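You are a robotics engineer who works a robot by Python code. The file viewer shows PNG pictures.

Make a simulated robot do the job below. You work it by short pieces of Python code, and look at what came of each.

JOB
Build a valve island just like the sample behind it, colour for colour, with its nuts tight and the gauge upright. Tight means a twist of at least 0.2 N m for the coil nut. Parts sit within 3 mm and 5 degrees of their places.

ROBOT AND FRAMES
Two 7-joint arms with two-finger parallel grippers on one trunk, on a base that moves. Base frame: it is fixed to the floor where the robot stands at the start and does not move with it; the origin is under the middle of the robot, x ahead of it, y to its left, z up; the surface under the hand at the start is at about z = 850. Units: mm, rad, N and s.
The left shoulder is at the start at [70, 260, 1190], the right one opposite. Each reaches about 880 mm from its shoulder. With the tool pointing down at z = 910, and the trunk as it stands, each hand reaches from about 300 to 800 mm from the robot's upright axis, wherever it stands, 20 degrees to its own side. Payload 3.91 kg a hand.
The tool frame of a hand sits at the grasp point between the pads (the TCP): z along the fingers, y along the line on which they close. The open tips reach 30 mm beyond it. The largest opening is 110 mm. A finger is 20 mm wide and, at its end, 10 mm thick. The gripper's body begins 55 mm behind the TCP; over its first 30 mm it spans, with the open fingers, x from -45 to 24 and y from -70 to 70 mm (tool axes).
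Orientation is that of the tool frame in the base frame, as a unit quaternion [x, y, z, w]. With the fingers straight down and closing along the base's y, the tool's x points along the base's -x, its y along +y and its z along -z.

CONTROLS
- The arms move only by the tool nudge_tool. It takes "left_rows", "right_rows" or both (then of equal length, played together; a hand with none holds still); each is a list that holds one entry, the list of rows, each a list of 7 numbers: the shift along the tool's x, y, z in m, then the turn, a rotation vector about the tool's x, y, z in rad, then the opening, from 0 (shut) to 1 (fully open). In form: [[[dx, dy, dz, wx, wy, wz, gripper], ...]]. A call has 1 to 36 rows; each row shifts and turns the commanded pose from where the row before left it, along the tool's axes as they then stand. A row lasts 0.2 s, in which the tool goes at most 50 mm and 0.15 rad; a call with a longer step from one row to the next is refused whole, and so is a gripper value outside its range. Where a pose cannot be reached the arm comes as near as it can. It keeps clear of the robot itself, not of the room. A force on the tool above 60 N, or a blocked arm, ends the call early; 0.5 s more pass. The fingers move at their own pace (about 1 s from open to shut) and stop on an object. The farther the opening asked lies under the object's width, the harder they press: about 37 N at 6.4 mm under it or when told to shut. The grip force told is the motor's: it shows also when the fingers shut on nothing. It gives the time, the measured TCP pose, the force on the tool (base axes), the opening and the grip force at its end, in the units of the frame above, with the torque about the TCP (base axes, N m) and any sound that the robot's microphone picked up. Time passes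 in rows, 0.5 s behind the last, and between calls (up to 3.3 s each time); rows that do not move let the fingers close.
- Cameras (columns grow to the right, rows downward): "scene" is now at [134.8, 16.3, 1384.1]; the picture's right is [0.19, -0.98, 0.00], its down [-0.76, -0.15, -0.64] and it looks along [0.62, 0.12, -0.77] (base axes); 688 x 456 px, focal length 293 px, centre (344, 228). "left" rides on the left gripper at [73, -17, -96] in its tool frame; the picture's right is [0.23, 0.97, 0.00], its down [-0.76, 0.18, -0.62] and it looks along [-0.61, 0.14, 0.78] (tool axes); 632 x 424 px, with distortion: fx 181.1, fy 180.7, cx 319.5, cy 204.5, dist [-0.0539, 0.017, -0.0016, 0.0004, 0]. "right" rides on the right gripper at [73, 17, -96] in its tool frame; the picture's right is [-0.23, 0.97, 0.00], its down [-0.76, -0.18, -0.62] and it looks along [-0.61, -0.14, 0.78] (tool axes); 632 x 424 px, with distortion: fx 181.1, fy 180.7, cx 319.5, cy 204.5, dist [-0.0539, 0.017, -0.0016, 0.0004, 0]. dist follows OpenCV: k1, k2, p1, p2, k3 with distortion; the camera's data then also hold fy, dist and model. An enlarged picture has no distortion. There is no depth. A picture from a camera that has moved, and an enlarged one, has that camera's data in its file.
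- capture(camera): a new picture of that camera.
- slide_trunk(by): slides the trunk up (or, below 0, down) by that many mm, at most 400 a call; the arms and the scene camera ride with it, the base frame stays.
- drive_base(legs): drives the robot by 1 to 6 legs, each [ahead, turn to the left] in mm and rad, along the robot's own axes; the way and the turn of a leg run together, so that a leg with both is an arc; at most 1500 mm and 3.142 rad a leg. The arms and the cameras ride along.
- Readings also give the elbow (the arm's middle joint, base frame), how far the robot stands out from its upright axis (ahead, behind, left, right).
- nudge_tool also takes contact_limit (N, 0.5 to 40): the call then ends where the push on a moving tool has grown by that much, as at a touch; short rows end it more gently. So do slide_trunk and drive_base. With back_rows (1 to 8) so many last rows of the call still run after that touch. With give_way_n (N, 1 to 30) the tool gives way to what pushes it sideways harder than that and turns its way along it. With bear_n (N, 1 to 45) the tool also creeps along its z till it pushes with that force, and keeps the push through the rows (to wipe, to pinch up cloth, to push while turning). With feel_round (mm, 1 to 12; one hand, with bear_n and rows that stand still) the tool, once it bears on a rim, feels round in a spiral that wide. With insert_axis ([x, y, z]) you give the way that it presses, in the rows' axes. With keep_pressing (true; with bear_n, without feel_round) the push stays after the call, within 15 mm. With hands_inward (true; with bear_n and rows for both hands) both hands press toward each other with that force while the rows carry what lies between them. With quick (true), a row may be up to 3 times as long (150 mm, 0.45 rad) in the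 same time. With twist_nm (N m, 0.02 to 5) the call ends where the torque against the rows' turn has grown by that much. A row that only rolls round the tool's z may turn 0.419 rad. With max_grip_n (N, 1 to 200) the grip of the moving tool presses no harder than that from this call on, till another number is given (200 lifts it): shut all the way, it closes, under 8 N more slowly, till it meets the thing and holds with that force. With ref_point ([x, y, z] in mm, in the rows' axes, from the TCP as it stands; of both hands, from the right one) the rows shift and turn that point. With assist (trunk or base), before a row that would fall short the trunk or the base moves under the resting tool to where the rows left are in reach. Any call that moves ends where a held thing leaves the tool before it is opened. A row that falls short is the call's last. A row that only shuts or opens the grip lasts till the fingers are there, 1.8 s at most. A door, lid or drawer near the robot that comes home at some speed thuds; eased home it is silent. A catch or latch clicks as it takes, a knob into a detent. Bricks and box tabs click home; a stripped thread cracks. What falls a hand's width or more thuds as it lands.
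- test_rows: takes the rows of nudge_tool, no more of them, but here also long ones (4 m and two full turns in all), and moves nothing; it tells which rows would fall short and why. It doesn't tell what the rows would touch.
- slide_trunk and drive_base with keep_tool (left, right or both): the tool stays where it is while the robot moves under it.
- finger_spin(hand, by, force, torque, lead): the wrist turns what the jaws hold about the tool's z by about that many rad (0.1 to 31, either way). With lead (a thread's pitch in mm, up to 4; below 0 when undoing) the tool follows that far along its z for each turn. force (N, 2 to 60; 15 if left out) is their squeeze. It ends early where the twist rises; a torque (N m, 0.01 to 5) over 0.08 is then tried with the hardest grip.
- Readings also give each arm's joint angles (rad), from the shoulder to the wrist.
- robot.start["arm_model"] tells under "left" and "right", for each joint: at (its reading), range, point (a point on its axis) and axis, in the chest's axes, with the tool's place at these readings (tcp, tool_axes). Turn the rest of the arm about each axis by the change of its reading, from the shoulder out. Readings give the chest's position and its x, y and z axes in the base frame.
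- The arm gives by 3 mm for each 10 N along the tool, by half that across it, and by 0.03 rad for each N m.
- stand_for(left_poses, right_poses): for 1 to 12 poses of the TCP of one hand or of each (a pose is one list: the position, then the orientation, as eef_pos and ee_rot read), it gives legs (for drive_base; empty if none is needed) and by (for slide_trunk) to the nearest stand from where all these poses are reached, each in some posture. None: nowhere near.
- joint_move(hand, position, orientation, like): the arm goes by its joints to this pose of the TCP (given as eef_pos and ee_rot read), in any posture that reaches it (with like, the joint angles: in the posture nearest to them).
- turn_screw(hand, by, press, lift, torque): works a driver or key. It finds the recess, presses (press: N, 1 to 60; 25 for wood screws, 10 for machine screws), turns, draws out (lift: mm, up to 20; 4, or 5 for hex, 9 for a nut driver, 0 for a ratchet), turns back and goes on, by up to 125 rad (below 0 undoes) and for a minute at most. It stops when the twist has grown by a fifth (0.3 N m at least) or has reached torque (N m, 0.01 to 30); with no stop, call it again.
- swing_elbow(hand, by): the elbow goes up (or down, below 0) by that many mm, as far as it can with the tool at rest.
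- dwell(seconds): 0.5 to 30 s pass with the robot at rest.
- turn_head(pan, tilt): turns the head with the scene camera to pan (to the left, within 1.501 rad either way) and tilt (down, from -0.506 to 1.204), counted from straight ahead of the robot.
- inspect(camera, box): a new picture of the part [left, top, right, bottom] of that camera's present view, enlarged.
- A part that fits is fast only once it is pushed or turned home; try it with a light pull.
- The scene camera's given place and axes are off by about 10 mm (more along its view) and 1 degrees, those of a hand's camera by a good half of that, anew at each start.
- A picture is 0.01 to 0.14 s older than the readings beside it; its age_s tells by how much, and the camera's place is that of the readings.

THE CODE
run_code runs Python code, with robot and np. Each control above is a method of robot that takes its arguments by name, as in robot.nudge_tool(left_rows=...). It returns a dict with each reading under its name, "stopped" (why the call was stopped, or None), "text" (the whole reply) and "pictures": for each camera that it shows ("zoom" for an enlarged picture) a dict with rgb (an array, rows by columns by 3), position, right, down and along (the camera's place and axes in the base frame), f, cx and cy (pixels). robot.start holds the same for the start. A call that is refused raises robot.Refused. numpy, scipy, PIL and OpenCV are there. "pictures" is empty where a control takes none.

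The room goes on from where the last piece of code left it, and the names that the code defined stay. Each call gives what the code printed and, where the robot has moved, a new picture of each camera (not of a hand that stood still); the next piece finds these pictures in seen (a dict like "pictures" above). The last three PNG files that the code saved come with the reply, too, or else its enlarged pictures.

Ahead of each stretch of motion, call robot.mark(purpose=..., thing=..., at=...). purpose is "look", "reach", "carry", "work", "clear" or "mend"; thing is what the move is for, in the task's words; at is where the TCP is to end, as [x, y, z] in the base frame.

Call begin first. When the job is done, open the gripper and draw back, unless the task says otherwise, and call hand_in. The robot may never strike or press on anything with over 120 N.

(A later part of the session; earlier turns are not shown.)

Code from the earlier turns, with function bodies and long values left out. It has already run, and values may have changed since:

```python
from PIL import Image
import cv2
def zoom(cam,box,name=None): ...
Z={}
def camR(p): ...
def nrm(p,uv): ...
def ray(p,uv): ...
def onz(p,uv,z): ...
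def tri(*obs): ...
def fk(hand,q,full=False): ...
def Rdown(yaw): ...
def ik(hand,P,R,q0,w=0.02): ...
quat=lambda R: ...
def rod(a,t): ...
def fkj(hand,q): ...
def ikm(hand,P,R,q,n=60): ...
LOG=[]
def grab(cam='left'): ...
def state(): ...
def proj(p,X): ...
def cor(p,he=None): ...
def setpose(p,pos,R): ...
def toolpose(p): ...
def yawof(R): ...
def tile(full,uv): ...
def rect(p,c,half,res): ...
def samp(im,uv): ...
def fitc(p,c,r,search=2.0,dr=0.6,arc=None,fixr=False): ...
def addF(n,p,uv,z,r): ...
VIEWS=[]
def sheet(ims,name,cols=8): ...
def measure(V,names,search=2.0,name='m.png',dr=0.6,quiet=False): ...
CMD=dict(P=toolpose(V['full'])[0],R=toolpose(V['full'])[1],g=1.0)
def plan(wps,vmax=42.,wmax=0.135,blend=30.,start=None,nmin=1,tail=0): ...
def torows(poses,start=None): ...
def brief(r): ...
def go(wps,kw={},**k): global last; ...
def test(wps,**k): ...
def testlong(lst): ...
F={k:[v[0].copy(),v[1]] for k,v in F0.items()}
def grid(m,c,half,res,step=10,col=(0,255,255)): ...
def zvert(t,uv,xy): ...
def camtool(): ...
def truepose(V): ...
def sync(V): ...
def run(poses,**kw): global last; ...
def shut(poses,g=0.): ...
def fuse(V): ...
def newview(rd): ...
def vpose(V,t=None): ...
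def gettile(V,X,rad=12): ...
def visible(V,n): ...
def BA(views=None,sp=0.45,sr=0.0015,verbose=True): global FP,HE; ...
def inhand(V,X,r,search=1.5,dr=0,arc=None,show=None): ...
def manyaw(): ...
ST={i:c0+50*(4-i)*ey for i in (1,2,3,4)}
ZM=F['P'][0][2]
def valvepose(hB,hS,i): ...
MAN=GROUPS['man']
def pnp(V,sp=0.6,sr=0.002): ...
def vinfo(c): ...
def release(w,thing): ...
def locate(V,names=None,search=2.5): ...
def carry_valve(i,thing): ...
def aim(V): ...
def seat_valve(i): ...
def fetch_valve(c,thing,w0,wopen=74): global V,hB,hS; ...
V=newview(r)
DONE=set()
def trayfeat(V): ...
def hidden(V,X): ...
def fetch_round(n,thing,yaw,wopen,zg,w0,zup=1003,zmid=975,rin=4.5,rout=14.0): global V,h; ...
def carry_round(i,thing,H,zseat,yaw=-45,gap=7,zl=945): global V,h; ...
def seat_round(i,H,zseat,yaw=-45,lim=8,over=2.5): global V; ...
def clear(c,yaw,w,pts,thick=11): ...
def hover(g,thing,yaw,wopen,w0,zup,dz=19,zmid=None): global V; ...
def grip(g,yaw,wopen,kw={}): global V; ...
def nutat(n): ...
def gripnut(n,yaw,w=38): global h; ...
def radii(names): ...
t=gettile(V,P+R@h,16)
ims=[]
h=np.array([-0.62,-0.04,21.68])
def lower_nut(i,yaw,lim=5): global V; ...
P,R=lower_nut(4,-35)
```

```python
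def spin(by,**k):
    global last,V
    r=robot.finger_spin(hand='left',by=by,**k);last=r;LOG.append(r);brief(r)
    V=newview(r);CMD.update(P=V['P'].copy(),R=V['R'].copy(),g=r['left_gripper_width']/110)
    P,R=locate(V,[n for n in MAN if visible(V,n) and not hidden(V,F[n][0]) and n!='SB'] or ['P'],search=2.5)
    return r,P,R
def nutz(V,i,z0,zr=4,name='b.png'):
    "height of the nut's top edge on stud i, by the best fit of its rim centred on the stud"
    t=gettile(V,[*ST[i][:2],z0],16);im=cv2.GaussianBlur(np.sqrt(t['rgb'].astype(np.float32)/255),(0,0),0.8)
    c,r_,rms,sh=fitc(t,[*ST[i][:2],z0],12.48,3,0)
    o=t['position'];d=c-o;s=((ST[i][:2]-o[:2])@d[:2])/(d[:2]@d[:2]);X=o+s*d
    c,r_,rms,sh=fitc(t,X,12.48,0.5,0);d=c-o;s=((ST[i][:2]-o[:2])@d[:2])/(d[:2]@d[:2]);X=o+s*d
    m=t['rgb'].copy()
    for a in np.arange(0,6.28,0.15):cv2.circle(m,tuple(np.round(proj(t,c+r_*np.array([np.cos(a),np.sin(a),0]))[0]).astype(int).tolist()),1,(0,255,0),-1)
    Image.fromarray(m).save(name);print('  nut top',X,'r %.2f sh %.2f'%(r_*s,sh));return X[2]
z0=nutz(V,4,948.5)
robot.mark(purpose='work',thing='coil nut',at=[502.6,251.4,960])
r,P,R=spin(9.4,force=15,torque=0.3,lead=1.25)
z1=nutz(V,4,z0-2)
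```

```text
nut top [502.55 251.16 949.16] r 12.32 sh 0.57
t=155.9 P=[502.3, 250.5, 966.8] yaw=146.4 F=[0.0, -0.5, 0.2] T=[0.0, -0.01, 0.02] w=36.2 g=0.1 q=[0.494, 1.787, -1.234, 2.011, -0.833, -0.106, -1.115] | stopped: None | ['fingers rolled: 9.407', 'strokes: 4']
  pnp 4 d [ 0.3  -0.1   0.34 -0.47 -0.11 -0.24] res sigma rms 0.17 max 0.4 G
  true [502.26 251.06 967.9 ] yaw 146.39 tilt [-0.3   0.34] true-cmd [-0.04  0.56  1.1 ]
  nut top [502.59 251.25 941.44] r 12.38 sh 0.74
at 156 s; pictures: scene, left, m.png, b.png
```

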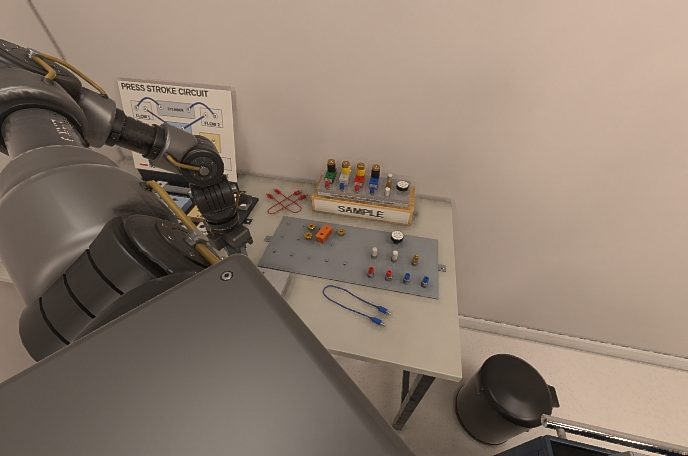

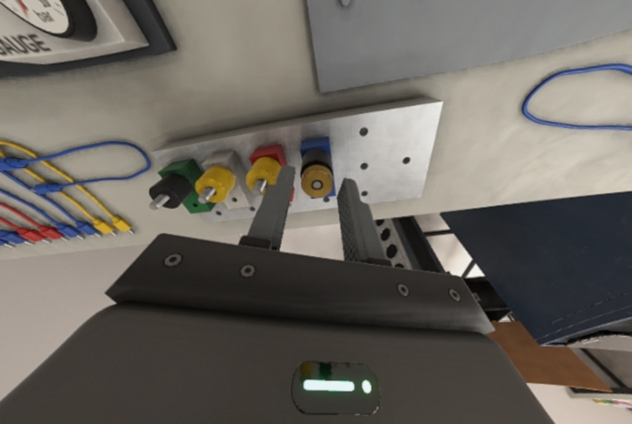

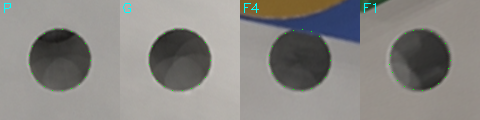

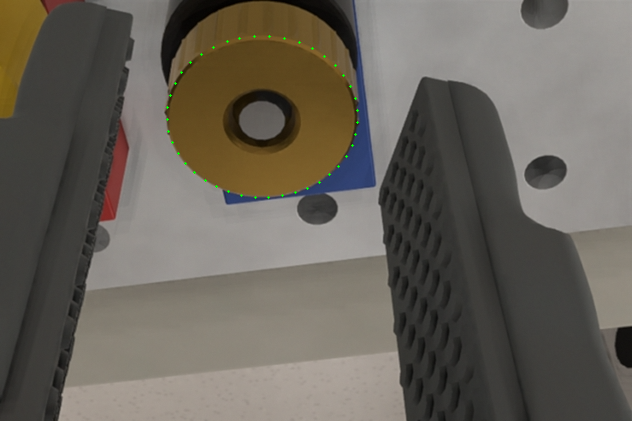

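```python
CMD.update(P=P.copy(),R=R.copy())
yw=yawof(R)
r=run(plan([([ST[4][0],ST[4][1],963.6],Rdown(yw),None)],vmax=5,nmin=2))
r,P,R=spin(25,force=15,torque=0.3,lead=1.25)
z2=nutz(V,4,939)
```

```text
t=156.7 P=[503.3, 252.1, 964.4] yaw=146.4 F=[0.4, 0.9, 0.3] T=[0.01, -0.04, 0.0] w=36.2 g=0.1 q=[0.49, 1.785, -1.25, 2.005, -0.803, -0.112, -1.124] | stopped: None | ["left joints allow a turn about the tool's z of: [1.92, -4.014]"]
t=223.4 P=[502.8, 251.8, 958.4] yaw=146.5 F=[-0.3, 0.4, 0.6] T=[-0.01, -0.04, 0.0] w=36.5 g=0.1 q=[0.075, 1.827, -0.997, 2.009, -0.613, -0.101, -1.096] | stopped: the twist at the wrist rose to the torque asked for | ['fingers rolled: 15.673', 'strokes: 8', 'stopped: the twist at the wrist rose to the torque asked for']
  pnp 4 d [-0.13 -0.21  0.06 -1.34  0.42 -0.69] res sigma rms 0.14 max 0.2 F1
  true [502.31 251.71 958.44] yaw 146.46 tilt [ 0.71 -0.7 ] true-cmd [-0.49 -0.09  0.04]
  nut top [502.63 251.35 938.91] r 12.35 sh 0.75
at 223 s; pictures: scene, left, m.png, b.png
```

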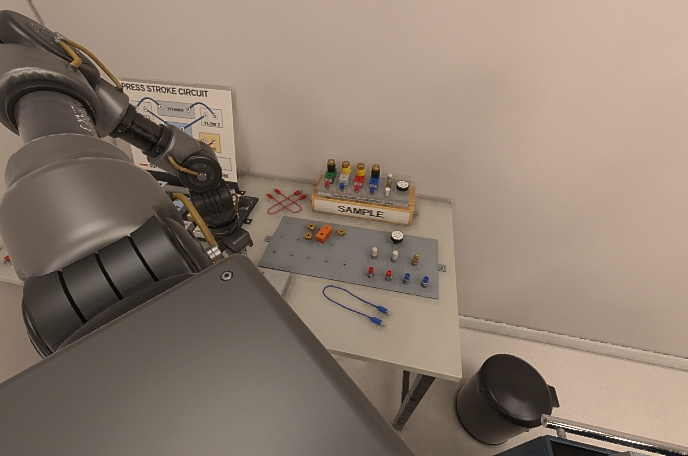

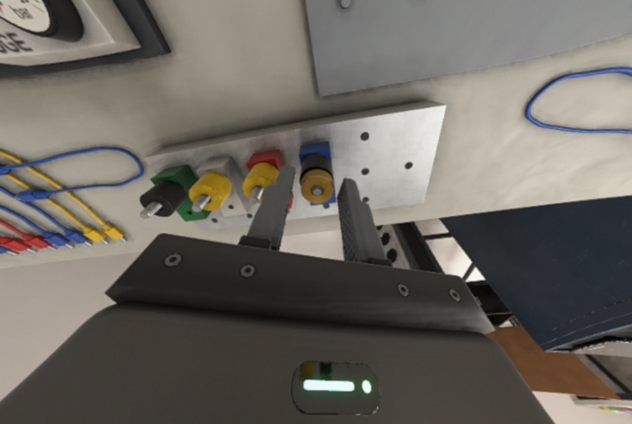

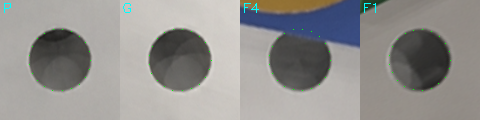

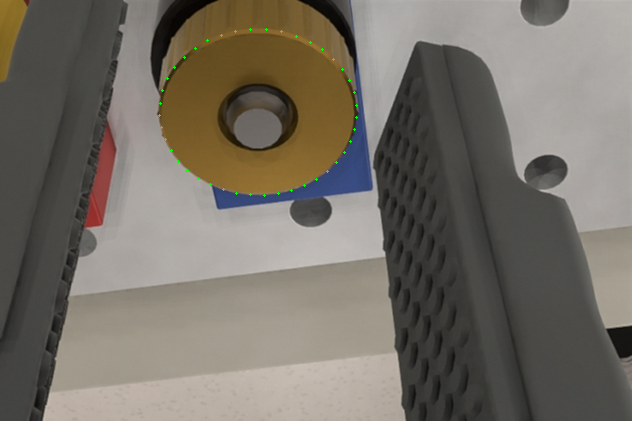

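```python
CMD.update(P=P.copy(),R=R.copy())
def hover2(g,thing,yaw,wopen,zup=1000,dz=19,y0=None,dry=False):
    "from a spin: the yaw is unwound through the way"
    global V
    P=CMD['P'];gh=np.array(g)+[0,0,dz];y0=yawof(CMD['R']);y0=y0-360 if y0>20 else y0
    top=np.array([P[0],P[1],zup]);end=np.array([g[0],g[1],gh[2]+55]);w0=CMD['g']*110
    wps=[(top,y0+(yaw-y0)*0.2,w0),((top+end)/2,y0+(yaw-y0)*0.55,wopen),(end,y0+(yaw-y0)*0.9,wopen),(gh,yaw,wopen)]
    if dry:return test(wps,blend=22)
    robot.mark(purpose='reach',thing=thing,at=[float(x) for x in g])
    r=run(plan(wps,blend=22));V=newview(r);return locate(V,trayfeat(V),search=3)
hover2(nutat('n3'),'coil nut',-58,35,dry=True)
```

```text
23 every row is in reach
at 223 s; pictures: scene
```

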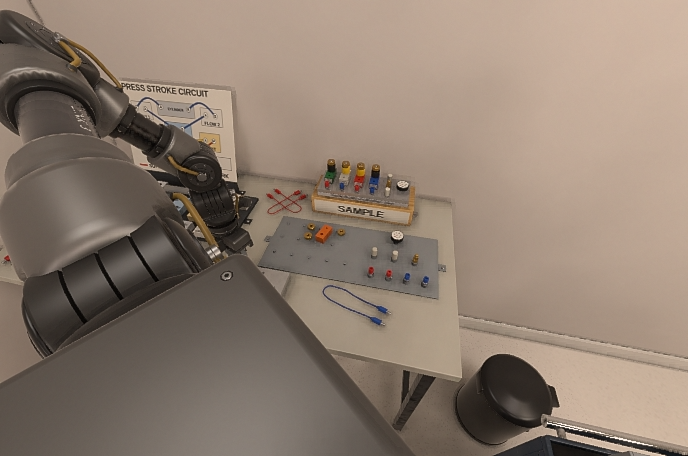

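```python
P,R=hover2(nutat('n3'),'coil nut',-58,35)
```

```text
t=228.5 P=[705.7, 88.3, 907.5] yaw=-57.9 F=[-0.1, -0.1, 0.1] T=[0.02, -0.02, 0.02] w=35.5 g=0.1 q=[1.035, 1.026, -1.211, 0.817, -1.309, -0.119, 1.107] | stopped: None | ["left joints allow a turn about the tool's z of: [4.712, -2.094]"]
  pnp 7 d [ 0.65  0.1  -0.38 -0.34 -0.08  0.99] res sigma rms 0.36 max 0.7 oB
  true [705.91  89.11 907.75] yaw -57.89 tilt [-0.1   0.01] true-cmd [-0.46  0.17 -0.55]
at 229 s; pictures: scene, left, m.png
```

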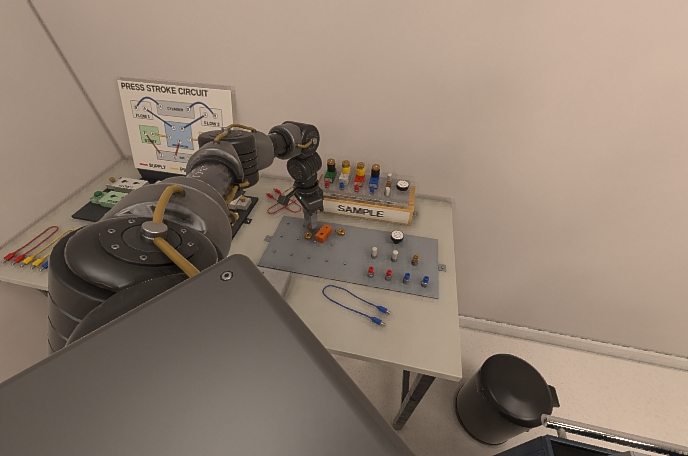

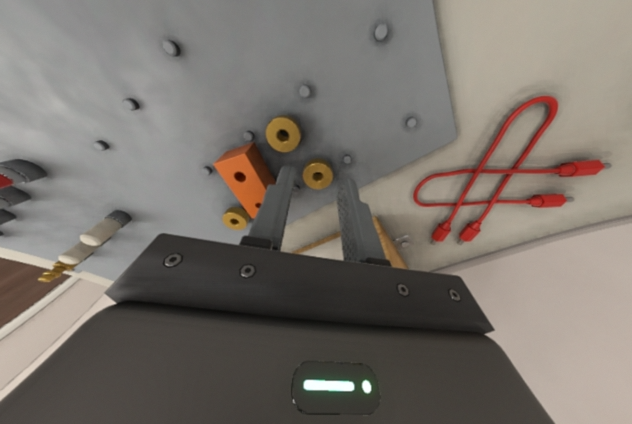

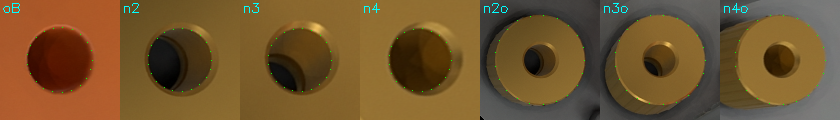

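```python
def gripnut(n,yaw,w=38):
    global h
    r=grip(nutat(n),yaw,w);DONE.add(n)
    P,R=locate(V,trayfeat(V) or ['P'])
    ims=[];h,_,r1=inhand(V,F[n][0],4.37,show=ims,search=2.5);h2,_,r2=inhand(V,P+R@h+[0,0,0.25],12.48,show=ims,search=1);sheet(ims,'a.png')
    return r1,r2,h2
r1,r2,h2=gripnut('n3',-58,35)
assert 21<last['left_gripper_width']<27 and np.hypot(*h[:2])<2.5
P,R=carry_round(3,'coil nut',12.8,ZM+48,yaw=-35,gap=6,zl=955)
ims=[];inhand(V,P+R@h,4.37,show=ims,search=0.3)[0];inhand(V,P+R@h+[0,0,.25],12.48,show=ims,search=.3);print(ST[3])
```

```text
t=230.4 P=[706.9, 88.2, 889.8] yaw=-57.9 F=[-0.4, -0.2, -0.1] T=[-0.01, 0.04, 0.01] w=23.1 g=36.8 q=[1.016, 0.991, -1.225, 0.747, -1.267, -0.101, 1.066] | stopped: None | ["left joints allow a turn about the tool's z of: [4.712, -2.094]"]
  pnp 4 d [ 0.37  0.23 -0.31  0.73 -0.53 -0.25] res sigma rms 0.23 max 0.4 n2o
  true [707.15  89.13 889.3 ] yaw -57.99 tilt [-0.15 -0.08] true-cmd [ 0.31  0.35 -0.55]
  held: world [706.98  89.15 866.72] r 4.34 rms 0.02 sh 0.85 tool [ 0.09 -0.07 22.58]
  held: world [706.99  89.15 866.97] r 12.44 rms 0.03 sh 0.71 tool [ 0.09 -0.06 22.33]
t=233.1 P=[514.7, 299.6, 982.2] yaw=-35.2 F=[1.1, 1.1, -1.3] T=[0.02, 0.01, -0.02] w=23.1 g=36.7 q=[0.974, 1.864, -1.6, 1.925, -0.949, -0.044, 1.822] | stopped: None | ["left joints allow a turn about the tool's z of: [4.887, -1.222]"]
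  pnp 8 d [-0.57  0.54  0.51  0.13  0.47  1.44] res sigma rms 0.21 max 0.5 SB
  true [513.54 300.11 983.22] yaw -35.10 tilt [-0.12  0.22] true-cmd [ 1.41 -0.4   0.86]
  held: world [513.38 300.17 960.65] r 4.36 rms 0.03 sh 0.68 tool [ 0.08 -0.08 22.58]
  held: world [513.39 300.16 960.9 ] r 12.39 rms 0.05 sh 0.61 tool [ 0.07 -0.09 22.33]
[512.01 300.51 940.98]
at 233 s; pictures: scene, left, a.png, m.png
```

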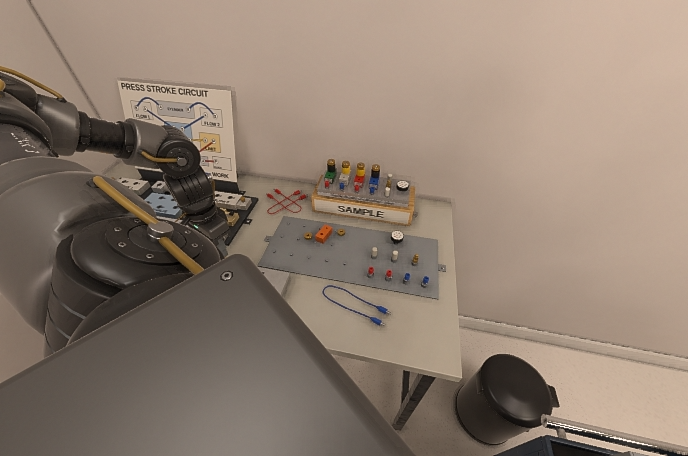

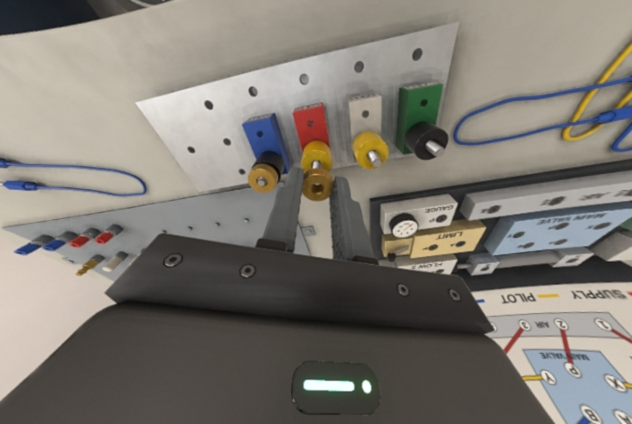

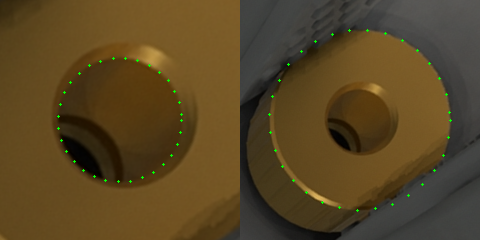

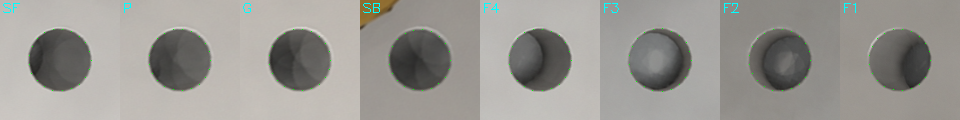

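```python
P,R=lower_nut(3,-35,lim=9)
z0=nutz(V,3,P[2]-h[2]+0.3)
```

```text
seat z 960.8553319459365 touch z 976.3621661036229 xy [512.13 300.51]
t=236.0 P=[510.8, 301.0, 963.5] yaw=-35.2 F=[2.2, 0.5, -2.6] T=[-0.03, -0.05, -0.03] w=23.1 g=37.0 q=[1.033, 1.84, -1.714, 1.897, -0.892, -0.065, 1.801] | stopped: stopped in row 12 (left hand): the force on the tool changed by as much as was asked; the commanded pose now lies on the row's line, as far along as the tool got | ["left joints allow a turn about the tool's z of: [4.887, -1.222]", "stopped in row 12 (left hand): the force on the tool changed by as much as was asked; the commanded pose now lies on the row's line, as far along as the tool got"]
  pnp 7 d [ 0.06 -0.48  0.42 -0.1  -0.03  0.3 ] res sigma rms 0.21 max 0.4 F3
  true [511.65 300.81 964.54] yaw -35.09 tilt [ 0.1  -0.35] true-cmd [ 0.93 -0.1   4.55]
  nut top [511.98 300.44 941.94] r 12.14 sh 0.72
at 236 s; pictures: scene, left, m.png, b.png
```

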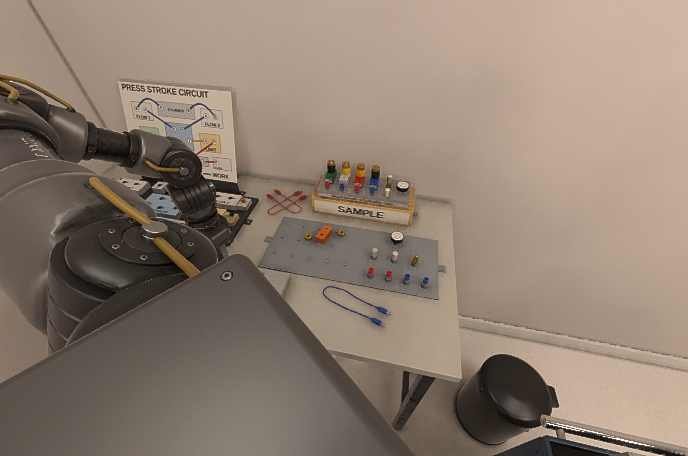

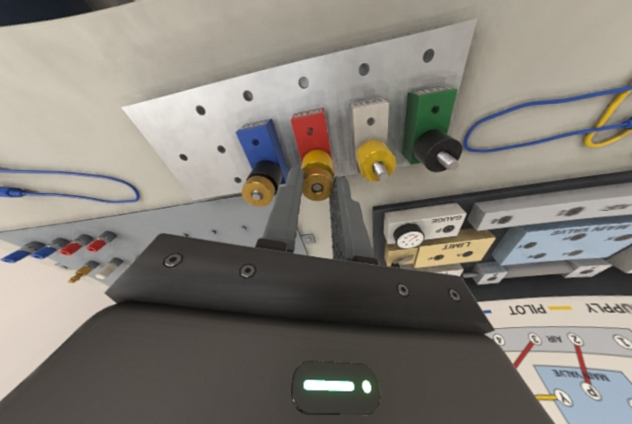

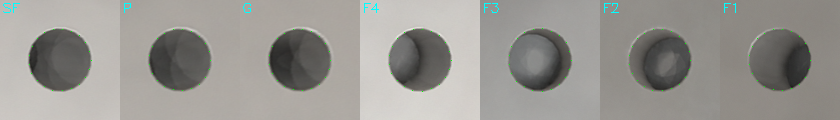

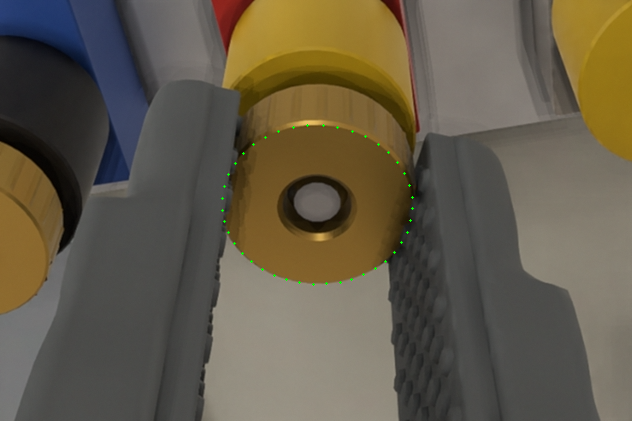

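```python
robot.mark(purpose='work',thing='coil nut',at=[float(ST[3][0]),float(ST[3][1]),961])
r,P,R=spin(28,force=15,torque=0.3,lead=1.1)
z2=nutz(V,3,939)
```

```text
t=296.7 P=[512.5, 301.0, 960.1] yaw=64.6 F=[0.1, 0.0, 0.7] T=[0.0, -0.02, -0.02] w=36.9 g=0.0 q=[-0.138, 1.902, -1.014, 1.904, -0.394, 0.035, -2.587] | stopped: None | ['fingers rolled: 20.246', 'strokes: 7']
  pnp 4 d [ 0.19 -0.32 -0.3  -1.1  -0.36  0.09] res sigma rms 0.28 max 0.5 P
  true [512.29 300.74 960.12] yaw 64.53 tilt [-0.81 -0.21] true-cmd [-0.21 -0.26  0.02]
  nut top [511.68 300.58 938.33] r 12.46 sh 0.86
at 297 s; pictures: scene, left, m.png, b.png
```

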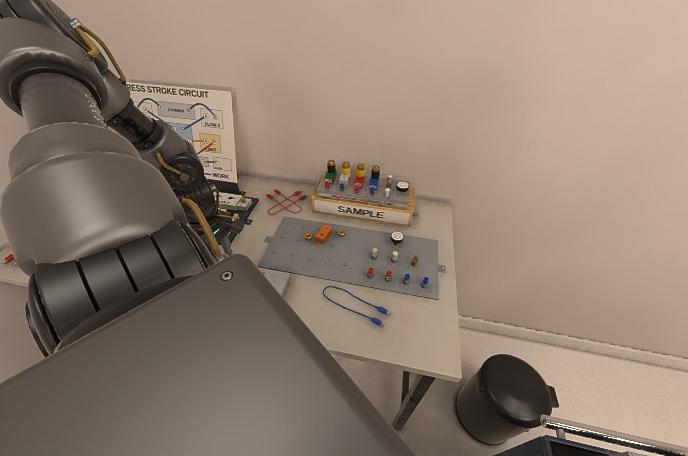

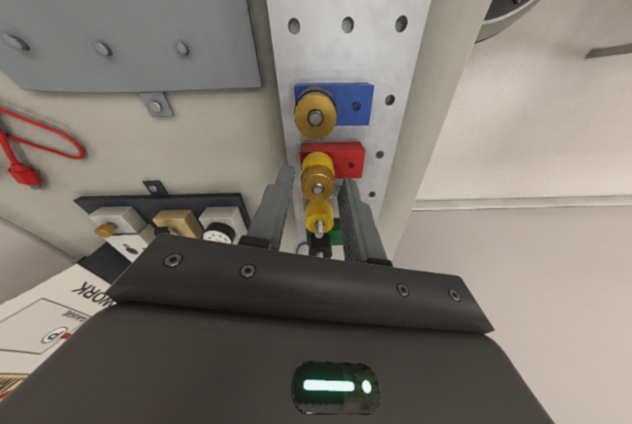

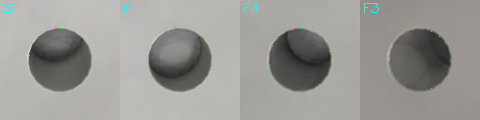

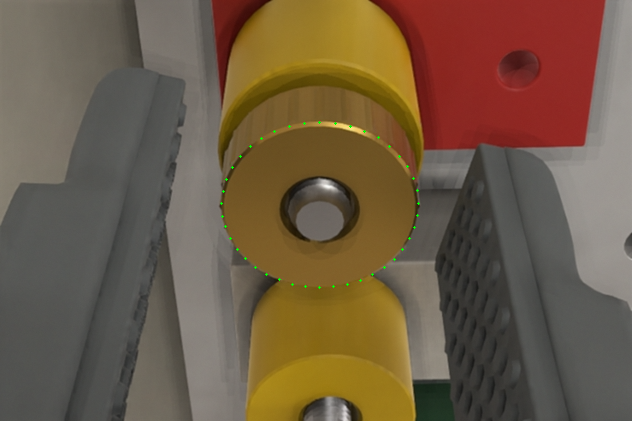

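```python
nutz(V,4,938.5,name='c.png')
r,P,R=spin(6,force=15,torque=0.3,lead=1.0)
z2=nutz(V,3,938.5)
```

```text
nut top [502.22 251.5  938.34] r 12.47 sh 0.68
t=330.0 P=[512.2, 300.8, 959.0] yaw=-161.9 F=[-0.3, -1.0, -0.3] T=[-0.04, 0.01, -0.02] w=37.9 g=0.0 q=[0.08, 1.862, -1.122, 1.899, -0.517, 0.016, -0.293] | stopped: the twist at the wrist rose to the torque asked for | ['fingers rolled: 3.892', 'strokes: 4', 'stopped: the twist at the wrist rose to the torque asked for']
  pnp 3 d [ 0.17  0.    0.17 -0.07 -0.08  0.35] res sigma rms 0.18 max 0.3 F2
  true [511.92 300.44 959.22] yaw -161.89 tilt [-0.77  0.07] true-cmd [-0.28 -0.36  0.22]
  nut top [511.91 300.69 938.69] r 12.39 sh 0.86
at 330 s; pictures: scene, left, c.png, m.png, b.png
```

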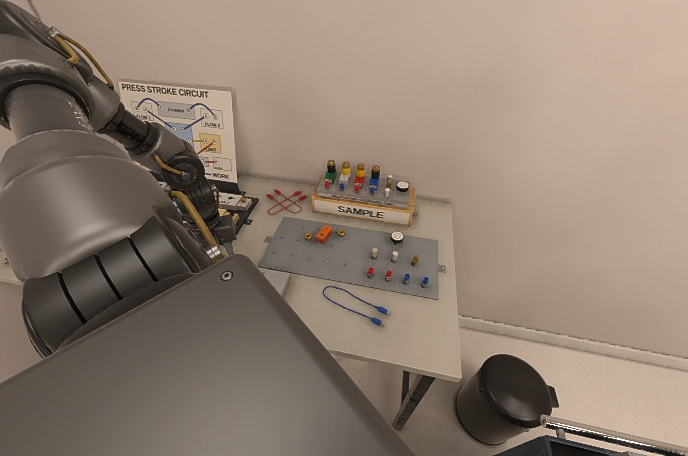

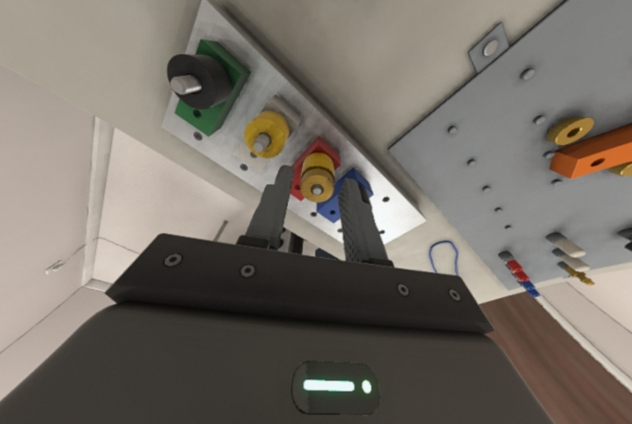

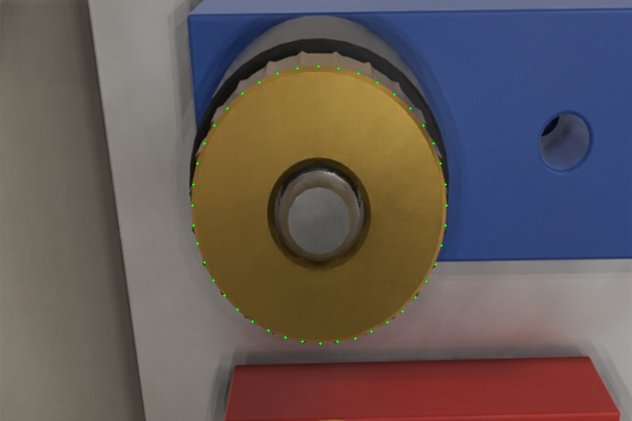

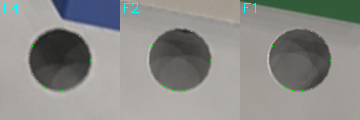

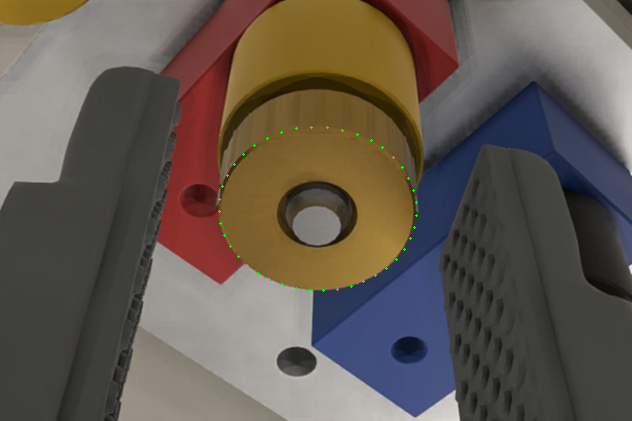

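```python
CMD.update(P=P.copy(),R=R.copy())
P,R=hover2(nutat('n2'),'coil nut',-95,36)
assert np.hypot(*(P-nutat('n2'))[:2])<3.5
r1,r2,h2=gripnut('n2',-95,36)
assert 21<last['left_gripper_width']<27 and np.hypot(*h[:2])<2.5
P,R=carry_round(2,'coil nut',12.8,ZM+48,yaw=-35,gap=6,zl=955)
ims=[];inhand(V,P+R@h,4.37,show=ims,search=0.3)[0];inhand(V,P+R@h+[0,0,.25],12.48,show=ims,search=.3);print(ST[2])
```

```text
t=332.9 P=[662.8, 95.2, 906.2] yaw=-95.1 F=[-1.1, -0.5, -0.3] T=[0.01, 0.0, -0.07] w=35.9 g=0.0 q=[0.873, 1.133, -1.089, 1.143, -1.302, -0.183, 0.648] | stopped: None | ["left joints allow a turn about the tool's z of: [3.84, -2.443]"]
  pnp 4 d [ 0.44 -0.02 -0.5   0.83 -0.61  0.03] res sigma rms 0.21 max 0.4 oB
  true [663.67  95.57 906.14] yaw -95.06 tilt [0.06 0.09] true-cmd [-0.62  0.76 -2.16]
t=334.9 P=[664.6, 95.1, 890.8] yaw=-95.1 F=[0.6, -0.6, 0.6] T=[-0.05, 0.03, 0.0] w=23.8 g=37.4 q=[0.857, 1.108, -1.098, 1.096, -1.269, -0.18, 0.616] | stopped: None | ["left joints allow a turn about the tool's z of: [3.84, -2.443]"]
  true [664.74  94.68 891.56] yaw -95.13 tilt [-0.01 -0.  ] true-cmd [-0.17  0.63  0.1 ]
  held: world [664.72  93.9  866.72] r 4.38 rms 0.03 sh 0.86 tool [-0.78  0.05 24.84]
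  held: world [664.72  93.89 866.97] r 12.57 rms 0.05 sh 0.83 tool [-0.8   0.05 24.59]
t=337.7 P=[521.3, 350.6, 983.1] yaw=-35.0 F=[0.6, 0.5, -0.3] T=[0.01, -0.01, -0.02] w=23.8 g=37.3 q=[0.859, 1.906, -1.63, 1.806, -0.805, 0.054, 1.695] | stopped: None | ["left joints allow a turn about the tool's z of: [4.887, -1.396]"]
  pnp 7 d [-0.3   0.09  0.39 -0.21  0.58 -0.67] res sigma rms 0.18 max 0.4 F4
  true [521.09 350.65 982.8 ] yaw -35.14 tilt [-0.02 -0.01] true-cmd [ 0.38  0.62 -1.83]
  held: world [521.7  350.24 957.96] r 4.40 rms 0.02 sh 0.64 tool [-0.74  0.03 24.84]
  held: world [521.72 350.23 958.21] r 12.53 rms 0.04 sh 0.69 tool [-0.76  0.03 24.59]
[521.38 349.62 940.98]
at 338 s; pictures: scene, left, a.png, m.png
```

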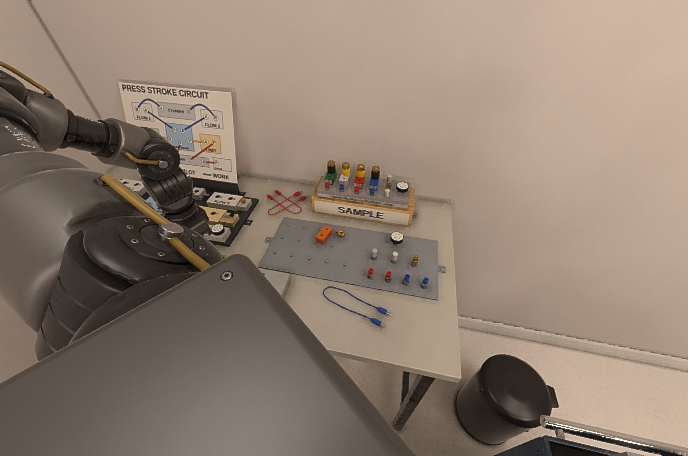

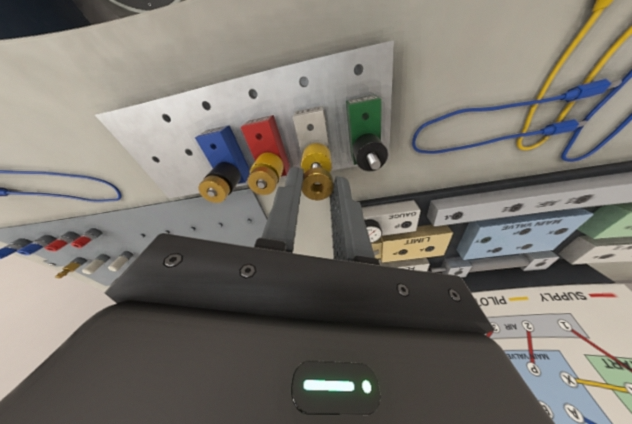

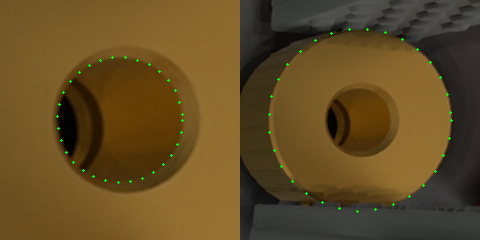

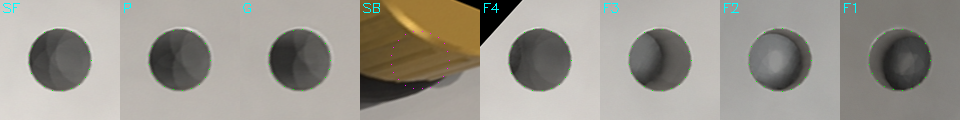

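```python
ct,_=camtool();h=ct+(h-ct)*12.48/12.57;print(h)
P,R=lower_nut(2,-35,lim=9)
z0=nutz(V,2,P[2]-h[2]+0.3)
assert z0<943.5
robot.mark(purpose='work',thing='coil nut',at=[float(ST[2][0]),float(ST[2][1]),961])
r,P,R=spin(28,force=15,torque=0.3,lead=1.2)
z2=nutz(V,2,939)
```

```text
[-0.24 -0.07 24.  ]
seat z 962.2773514485333 touch z 977.7841856062197 xy [521.22 349.81]
t=340.7 P=[520.8, 349.1, 965.9] yaw=-34.7 F=[-0.5, 1.2, 0.2] T=[0.0, 0.03, 0.0] w=23.8 g=37.0 q=[0.852, 1.871, -1.67, 1.782, -0.759, 0.044, 1.705] | stopped: stopped in row 12 (left hand): the force on the tool changed by as much as was asked; the commanded pose now lies on the row's line, as far along as the tool got | ["left joints allow a turn about the tool's z of: [4.887, -1.396]", "stopped in row 12 (left hand): the force on the tool changed by as much as was asked; the commanded pose now lies on the row's line, as far along as the tool got"]
  pnp 7 d [ 0.07 -0.19 -0.13  0.13 -0.11  0.36] res sigma rms 0.11 max 0.2 F2
  true [521.08 349.78 965.89] yaw -34.68 tilt [-0.14  0.07] true-cmd [0.25 0.58 1.79]
  nut top [521.35 349.55 941.69] r 12.46 sh 0.65
t=400.9 P=[520.9, 349.7, 961.2] yaw=65.0 F=[0.3, 0.9, -0.5] T=[0.01, 0.03, 0.02] w=38.0 g=0.1 q=[-0.215, 1.93, -1.122, 1.812, -0.211, 0.106, -2.627] | stopped: None | ['fingers rolled: 20.246', 'strokes: 7']
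  pnp 3 d [-0.07 -0.6  -0.03 -1.07  0.12  0.07] res sigma rms 0.17 max 0.4 F3
  true [521.06 349.6  961.59] yaw 64.97 tilt [0.32 0.31] true-cmd [ 0.16 -0.1   0.39]
  nut top [521.16 349.67 938.45] r 12.44 sh 0.79
at 401 s; pictures: scene, left, m.png, b.png
```

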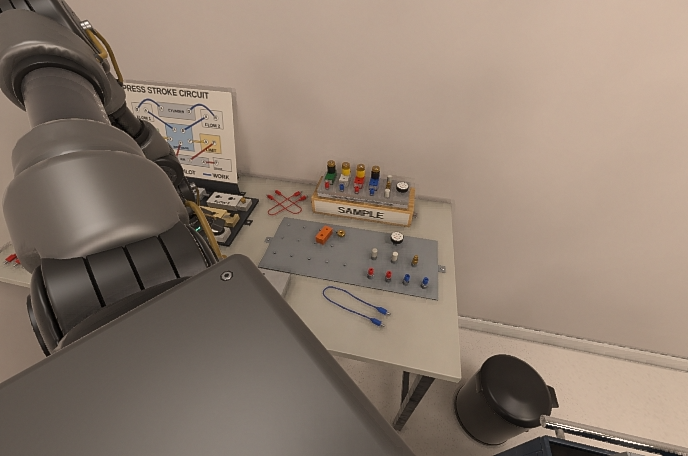

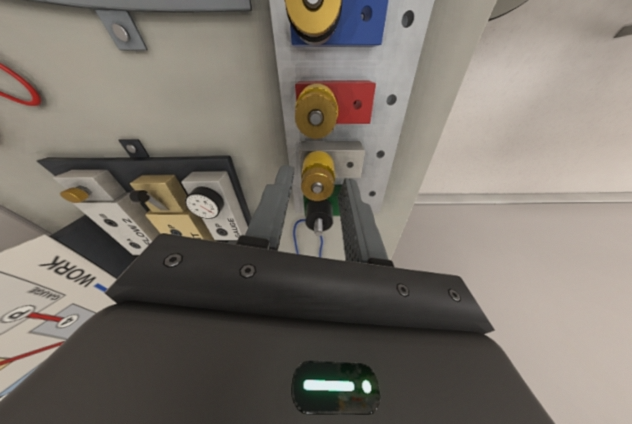

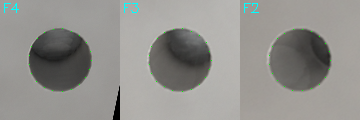

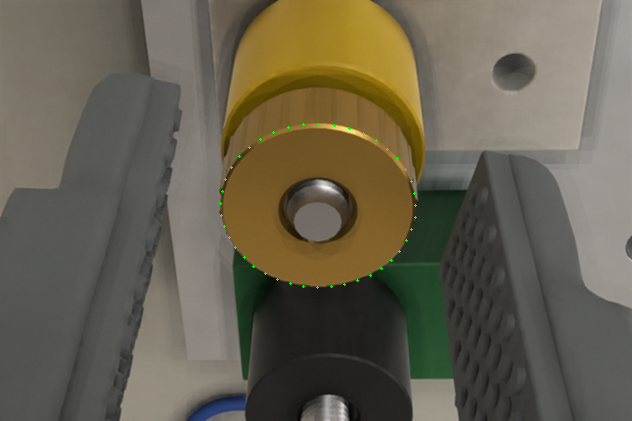

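```python
r,P,R=spin(6,force=15,torque=0.3,lead=1.0)
z2=nutz(V,2,938.5)
```

```text
t=430.3 P=[520.6, 349.4, 961.9] yaw=81.7 F=[0.0, -1.1, 1.0] T=[0.0, -0.04, -0.02] w=37.8 g=0.0 q=[-0.213, 1.929, -1.124, 1.81, -0.208, 0.11, -2.339] | stopped: None | ['fingers rolled: 6.004', 'strokes: 3']
  pnp 3 d [ 0.5  -0.67 -0.47 -1.54 -1.32 -0.05] res sigma rms 0.16 max 0.3 F3
  true [521.09 349.24 960.83] yaw 81.62 tilt [0.31 0.08] true-cmd [ 0.49 -0.16 -1.07]
  nut top [521.13 349.61 938.66] r 12.42 sh 0.88
at 430 s; pictures: scene, left, m.png, b.png
```

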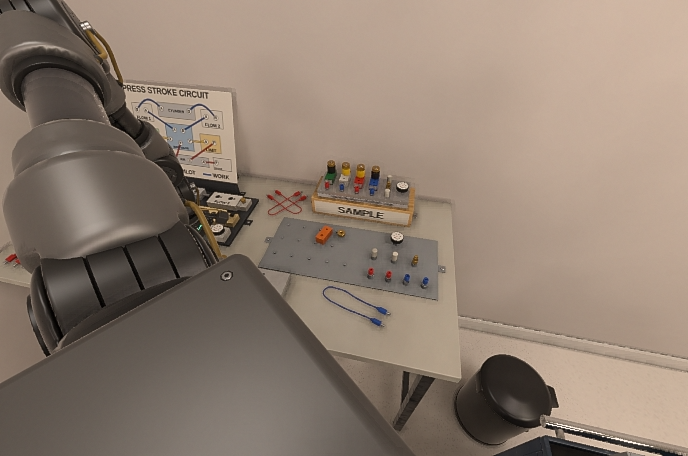

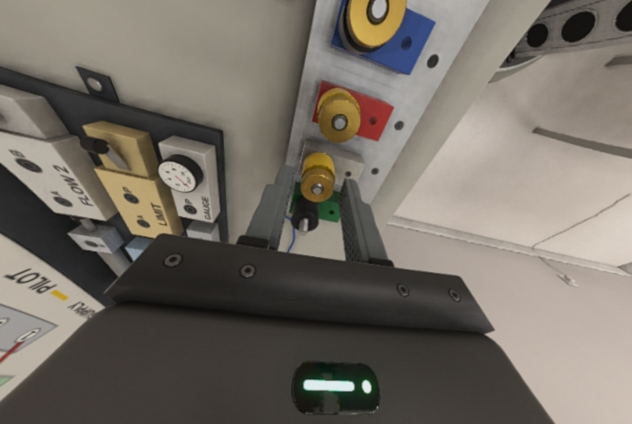

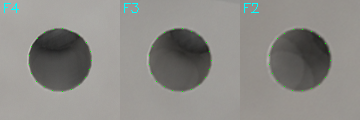

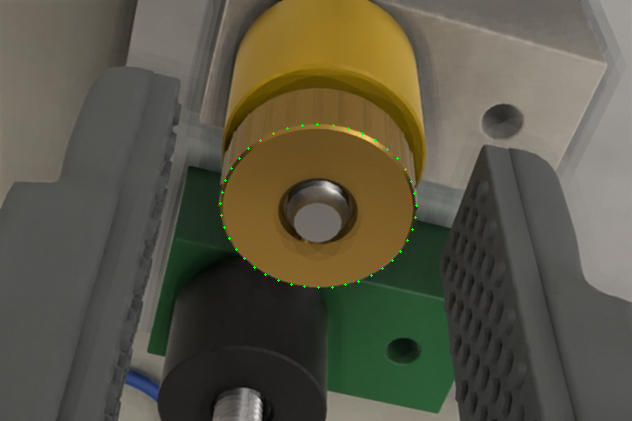

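```python
print(last['text'])
r,P,R=spin(4,force=32,torque=0.3,lead=1.0)
z2=nutz(V,2,938.5)
```

```text
time: 430.3
left_eef_pos: [520.6, 349.4, 961.9]
left_ee_rot: [-0.654, 0.757, -0.001, 0.002]
left_ft_force: [0.0, -1.1, 1.0]
left_mean force: [-0.1, -0.13, 0.06]
left_torque: [0.0, -0.04, -0.02]
left_gripper_width: 37.8
left_grip_force: 0.0
left_joint angles: [-0.213, 1.929, -1.124, 1.81, -0.208, 0.11, -2.339]
left_elbow: [439.5, 350.5, 1450.9]
right_eef_pos: [114.1, -443.2, 1296.8]
right_ee_rot: [0.4, 0.917, 0.001, 0.0]
right_ft_force: [0.0, -0.1, -0.2]
right_mean force: [-0.22, -0.05, -0.19]
right_torque: [-0.03, -0.04, -0.01]
right_gripper_width: 110.2
right_grip_force: 0.1
right_joint angles: [2.656, 0.136, -2.546, 1.977, -0.511, 0.749, -3.005]
right_elbow: [-121.1, -396.7, 1669.4]
trunk travel left (down, up): [-859.0, 81.0]
robot x, y, heading: [-90.2, -2.8, -0.82]
stands out: [512.0, 284.0, 738.0, 365.0]
chest position: [-88.8, 0.0, 1349.3]
chest axes: [[0.6819, -0.7315, 0.0], [0.7315, 0.6819, -0.0003], [0.0002, 0.0001, 1.0]]
head pan, tilt: [0.848, 0.801]
fingers rolled: 6.004
strokes: 3
t=449.4 P=[520.5, 349.2, 960.8] yaw=-115.3 F=[0.7, -0.3, -0.1] T=[0.02, -0.02, -0.02] w=36.9 g=0.0 q=[0.166, 1.878, -1.297, 1.796, -0.436, 0.093, 0.424] | stopped: the twist at the wrist rose to the torque asked for | ['fingers rolled: 0.175', 'strokes: 2', 'stopped: the twist at the wrist rose to the torque asked for']
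  pnp 2 d [ 0.48  0.06 -0.26  0.19 -1.13 -0.04] res sigma rms 0.10 max 0.2 F1
  true [521.42 349.54 960.44] yaw -115.32 tilt [0.01 0.63] true-cmd [ 0.92  0.34 -0.36]
  nut top [521.03 349.71 938.96] r 12.06 sh 0.93
at 449 s; pictures: scene, left, m.png, b.png
```

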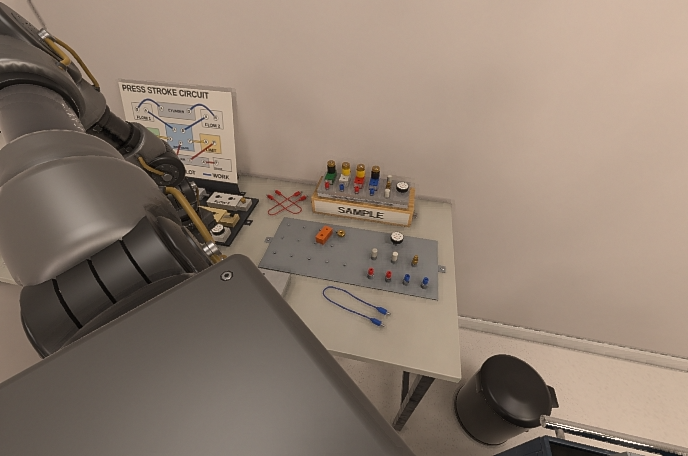

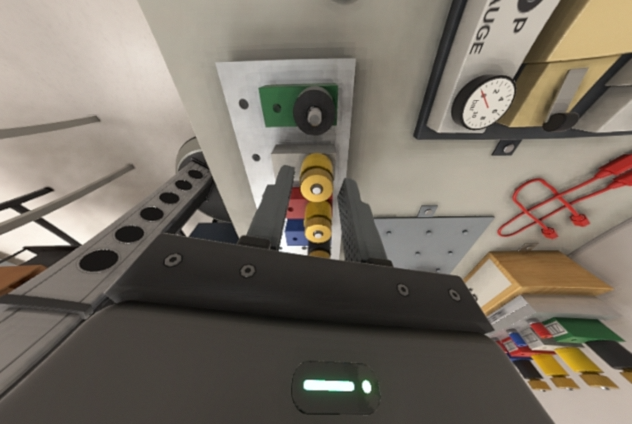

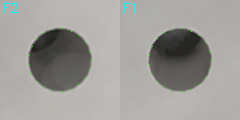

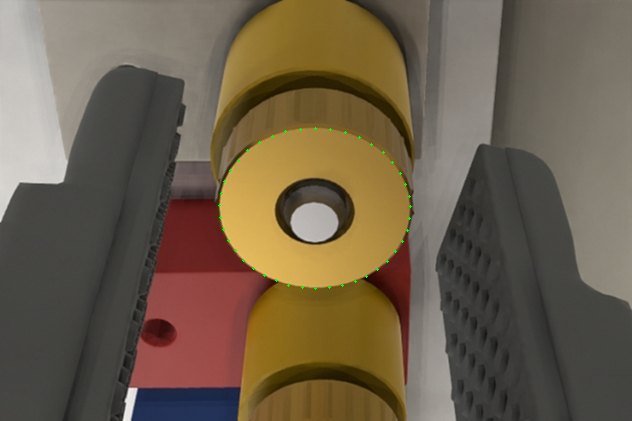

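```python
CMD.update(P=P.copy(),R=R.copy())
P,R=hover2(nutat('n4'),'coil nut',-105,37)
assert np.hypot(*(P-nutat('n4'))[:2])<3.5
def nutat(n):return np.r_[(F[n][0][:2]+F[n+'o'][0][:2])/2,888.9]
r1,r2,h2=gripnut('n4',-105,37)
assert 21<last['left_gripper_width']<27 and np.hypot(*h[:2])<2.5
P,R=carry_round(1,'coil nut',12.8,ZM+48,yaw=-35,gap=7,zl=960)
ims=[];inhand(V,P+R@h,4.37,show=ims,search=0.3)[0];inhand(V,P+R@h+[0,0,.25],12.48,show=ims,search=.3);print(ST[1])
```

```text
t=452.8 P=[685.6, -11.0, 910.0] yaw=-105.1 F=[-0.7, 0.4, -0.3] T=[-0.01, -0.03, 0.02] w=36.9 g=0.0 q=[1.192, 0.881, -1.508, 0.885, -1.241, -0.038, 0.548] | stopped: None | ["left joints allow a turn about the tool's z of: [4.014, -2.618]"]
  pnp 4 d [ 0.19 -0.04 -0.84  0.08 -0.36 -0.3 ] res sigma rms 0.42 max 0.9 oB
  true [685.71 -10.01 909.9 ] yaw -105.06 tilt [ 0.1  -0.01] true-cmd [2.13 0.26 1.6 ]
t=454.8 P=[682.1, -11.3, 888.8] yaw=-105.1 F=[-0.3, -0.2, 0.5] T=[0.05, -0.03, -0.01] w=23.0 g=36.5 q=[1.154, 0.859, -1.51, 0.846, -1.199, -0.033, 0.534] | stopped: None | ["left joints allow a turn about the tool's z of: [4.014, -2.793]"]
  pnp 2 d [ 0.58  0.69 -0.81  0.87 -0.71  0.08] res sigma rms 0.34 max 0.5 oB
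  true [682.33 -10.24 888.19] yaw -105.08 tilt [ 0. -0.] true-cmd [0.89 0.29 0.9 ]
  held: world [682.32  -9.93 866.72] r 4.35 rms 0.02 sh 0.82 tool [ 0.29 -0.08 21.48]
  held: world [682.36  -9.92 866.97] r 12.40 rms 0.05 sh 0.68 tool [ 0.31 -0.05 21.23]
t=458.7 P=[530.5, 398.1, 982.1] yaw=-35.1 F=[-0.2, 0.9, -0.3] T=[0.01, -0.03, -0.01] w=23.0 g=37.3 q=[1.216, 1.943, -1.843, 1.637, -0.962, 0.094, 1.482] | stopped: None | ["left joints allow a turn about the tool's z of: [4.712, -1.571]"]
  pnp 7 d [ 0.05 -0.19  0.18  0.05  0.39 -0.09] res sigma rms 0.19 max 0.4 SF
  true [531.09 398.3  982.47] yaw -35.12 tilt [-0.17 -0.23] true-cmd [ 0.05 -0.34  0.21]
  held: world [530.74 398.3  960.99] r 4.35 rms 0.04 sh 0.68 tool [ 0.28 -0.09 21.48]
  held: world [530.73 398.25 961.24] r 12.38 rms 0.04 sh 0.65 tool [ 0.27 -0.14 21.23]
[530.75 398.73 940.98]
at 459 s; pictures: scene, left, a.png, m.png
```

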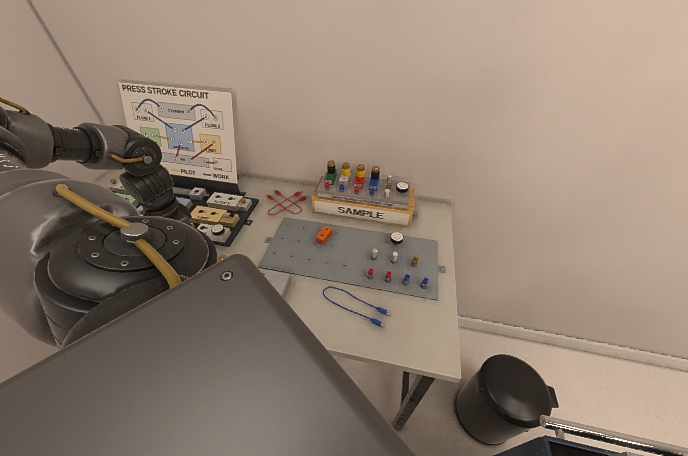

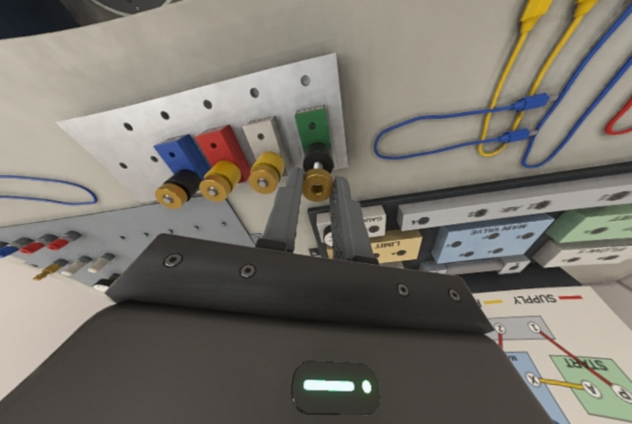

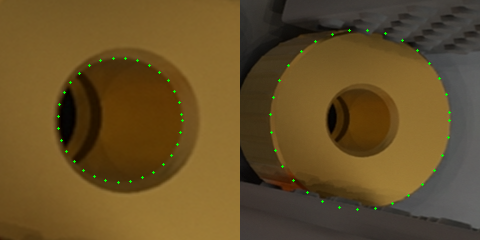

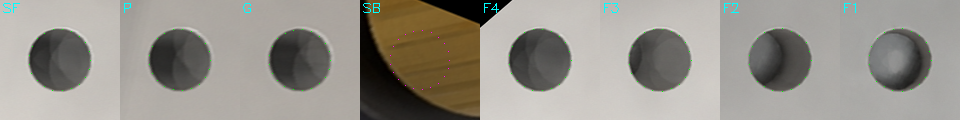

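```python
h=ct+(h-ct)*1.002
P,R=lower_nut(1,-35,lim=9)
z0=nutz(V,1,P[2]-h[2]+0.3)
assert z0<943.5
robot.mark(purpose='work',thing='coil nut',at=[float(ST[1][0]),float(ST[1][1]),960])
r,P,R=spin(28,force=32,torque=0.3,lead=1.2)
z2=nutz(V,1,939)
```

```text
seat z 959.9812785568654 touch z 975.4881127145518 xy [530.9 398.7]
t=461.7 P=[530.7, 398.8, 963.1] yaw=-34.8 F=[-0.5, -1.3, -1.9] T=[-0.05, 0.04, -0.02] w=23.0 g=37.2 q=[1.223, 1.916, -1.918, 1.621, -0.888, 0.08, 1.501] | stopped: stopped in row 13 (left hand): the force on the tool changed by as much as was asked; the commanded pose now lies on the row's line, as far along as the tool got | ["left joints allow a turn about the tool's z of: [4.712, -1.571]", "stopped in row 13 (left hand): the force on the tool changed by as much as was asked; the commanded pose now lies on the row's line, as far along as the tool got"]
  pnp 7 d [ 0.14 -0.14 -0.01 -0.63 -0.18  1.36] res sigma rms 0.16 max 0.3 F2
  true [530.7  398.62 963.54] yaw -34.72 tilt [0.19 0.12] true-cmd [-0.14 -0.42  3.77]
  nut top [530.72 398.67 941.9 ] r 12.44 sh 0.64
t=531.1 P=[531.0, 398.8, 960.0] yaw=150.5 F=[0.0, 0.0, 0.3] T=[-0.03, -0.01, 0.01] w=36.3 g=0.0 q=[-0.028, 1.89, -1.325, 1.667, -0.213, 0.227, -1.236] | stopped: the twist at the wrist rose to the torque asked for | ['fingers rolled: 19.635', 'strokes: 8', 'stopped: the twist at the wrist rose to the torque asked for']
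  pnp 5 d [ 0.41 -0.33 -0.37 -0.35 -1.16  0.13] res sigma rms 0.16 max 0.2 G
  true [530.8  398.91 959.72] yaw 150.45 tilt [-0.05  0.02] true-cmd [-0.2   0.11 -0.28]
  nut top [530.75 398.73 938.5 ] r 12.42 sh 0.81
at 531 s; pictures: scene, left, m.png, b.png
```

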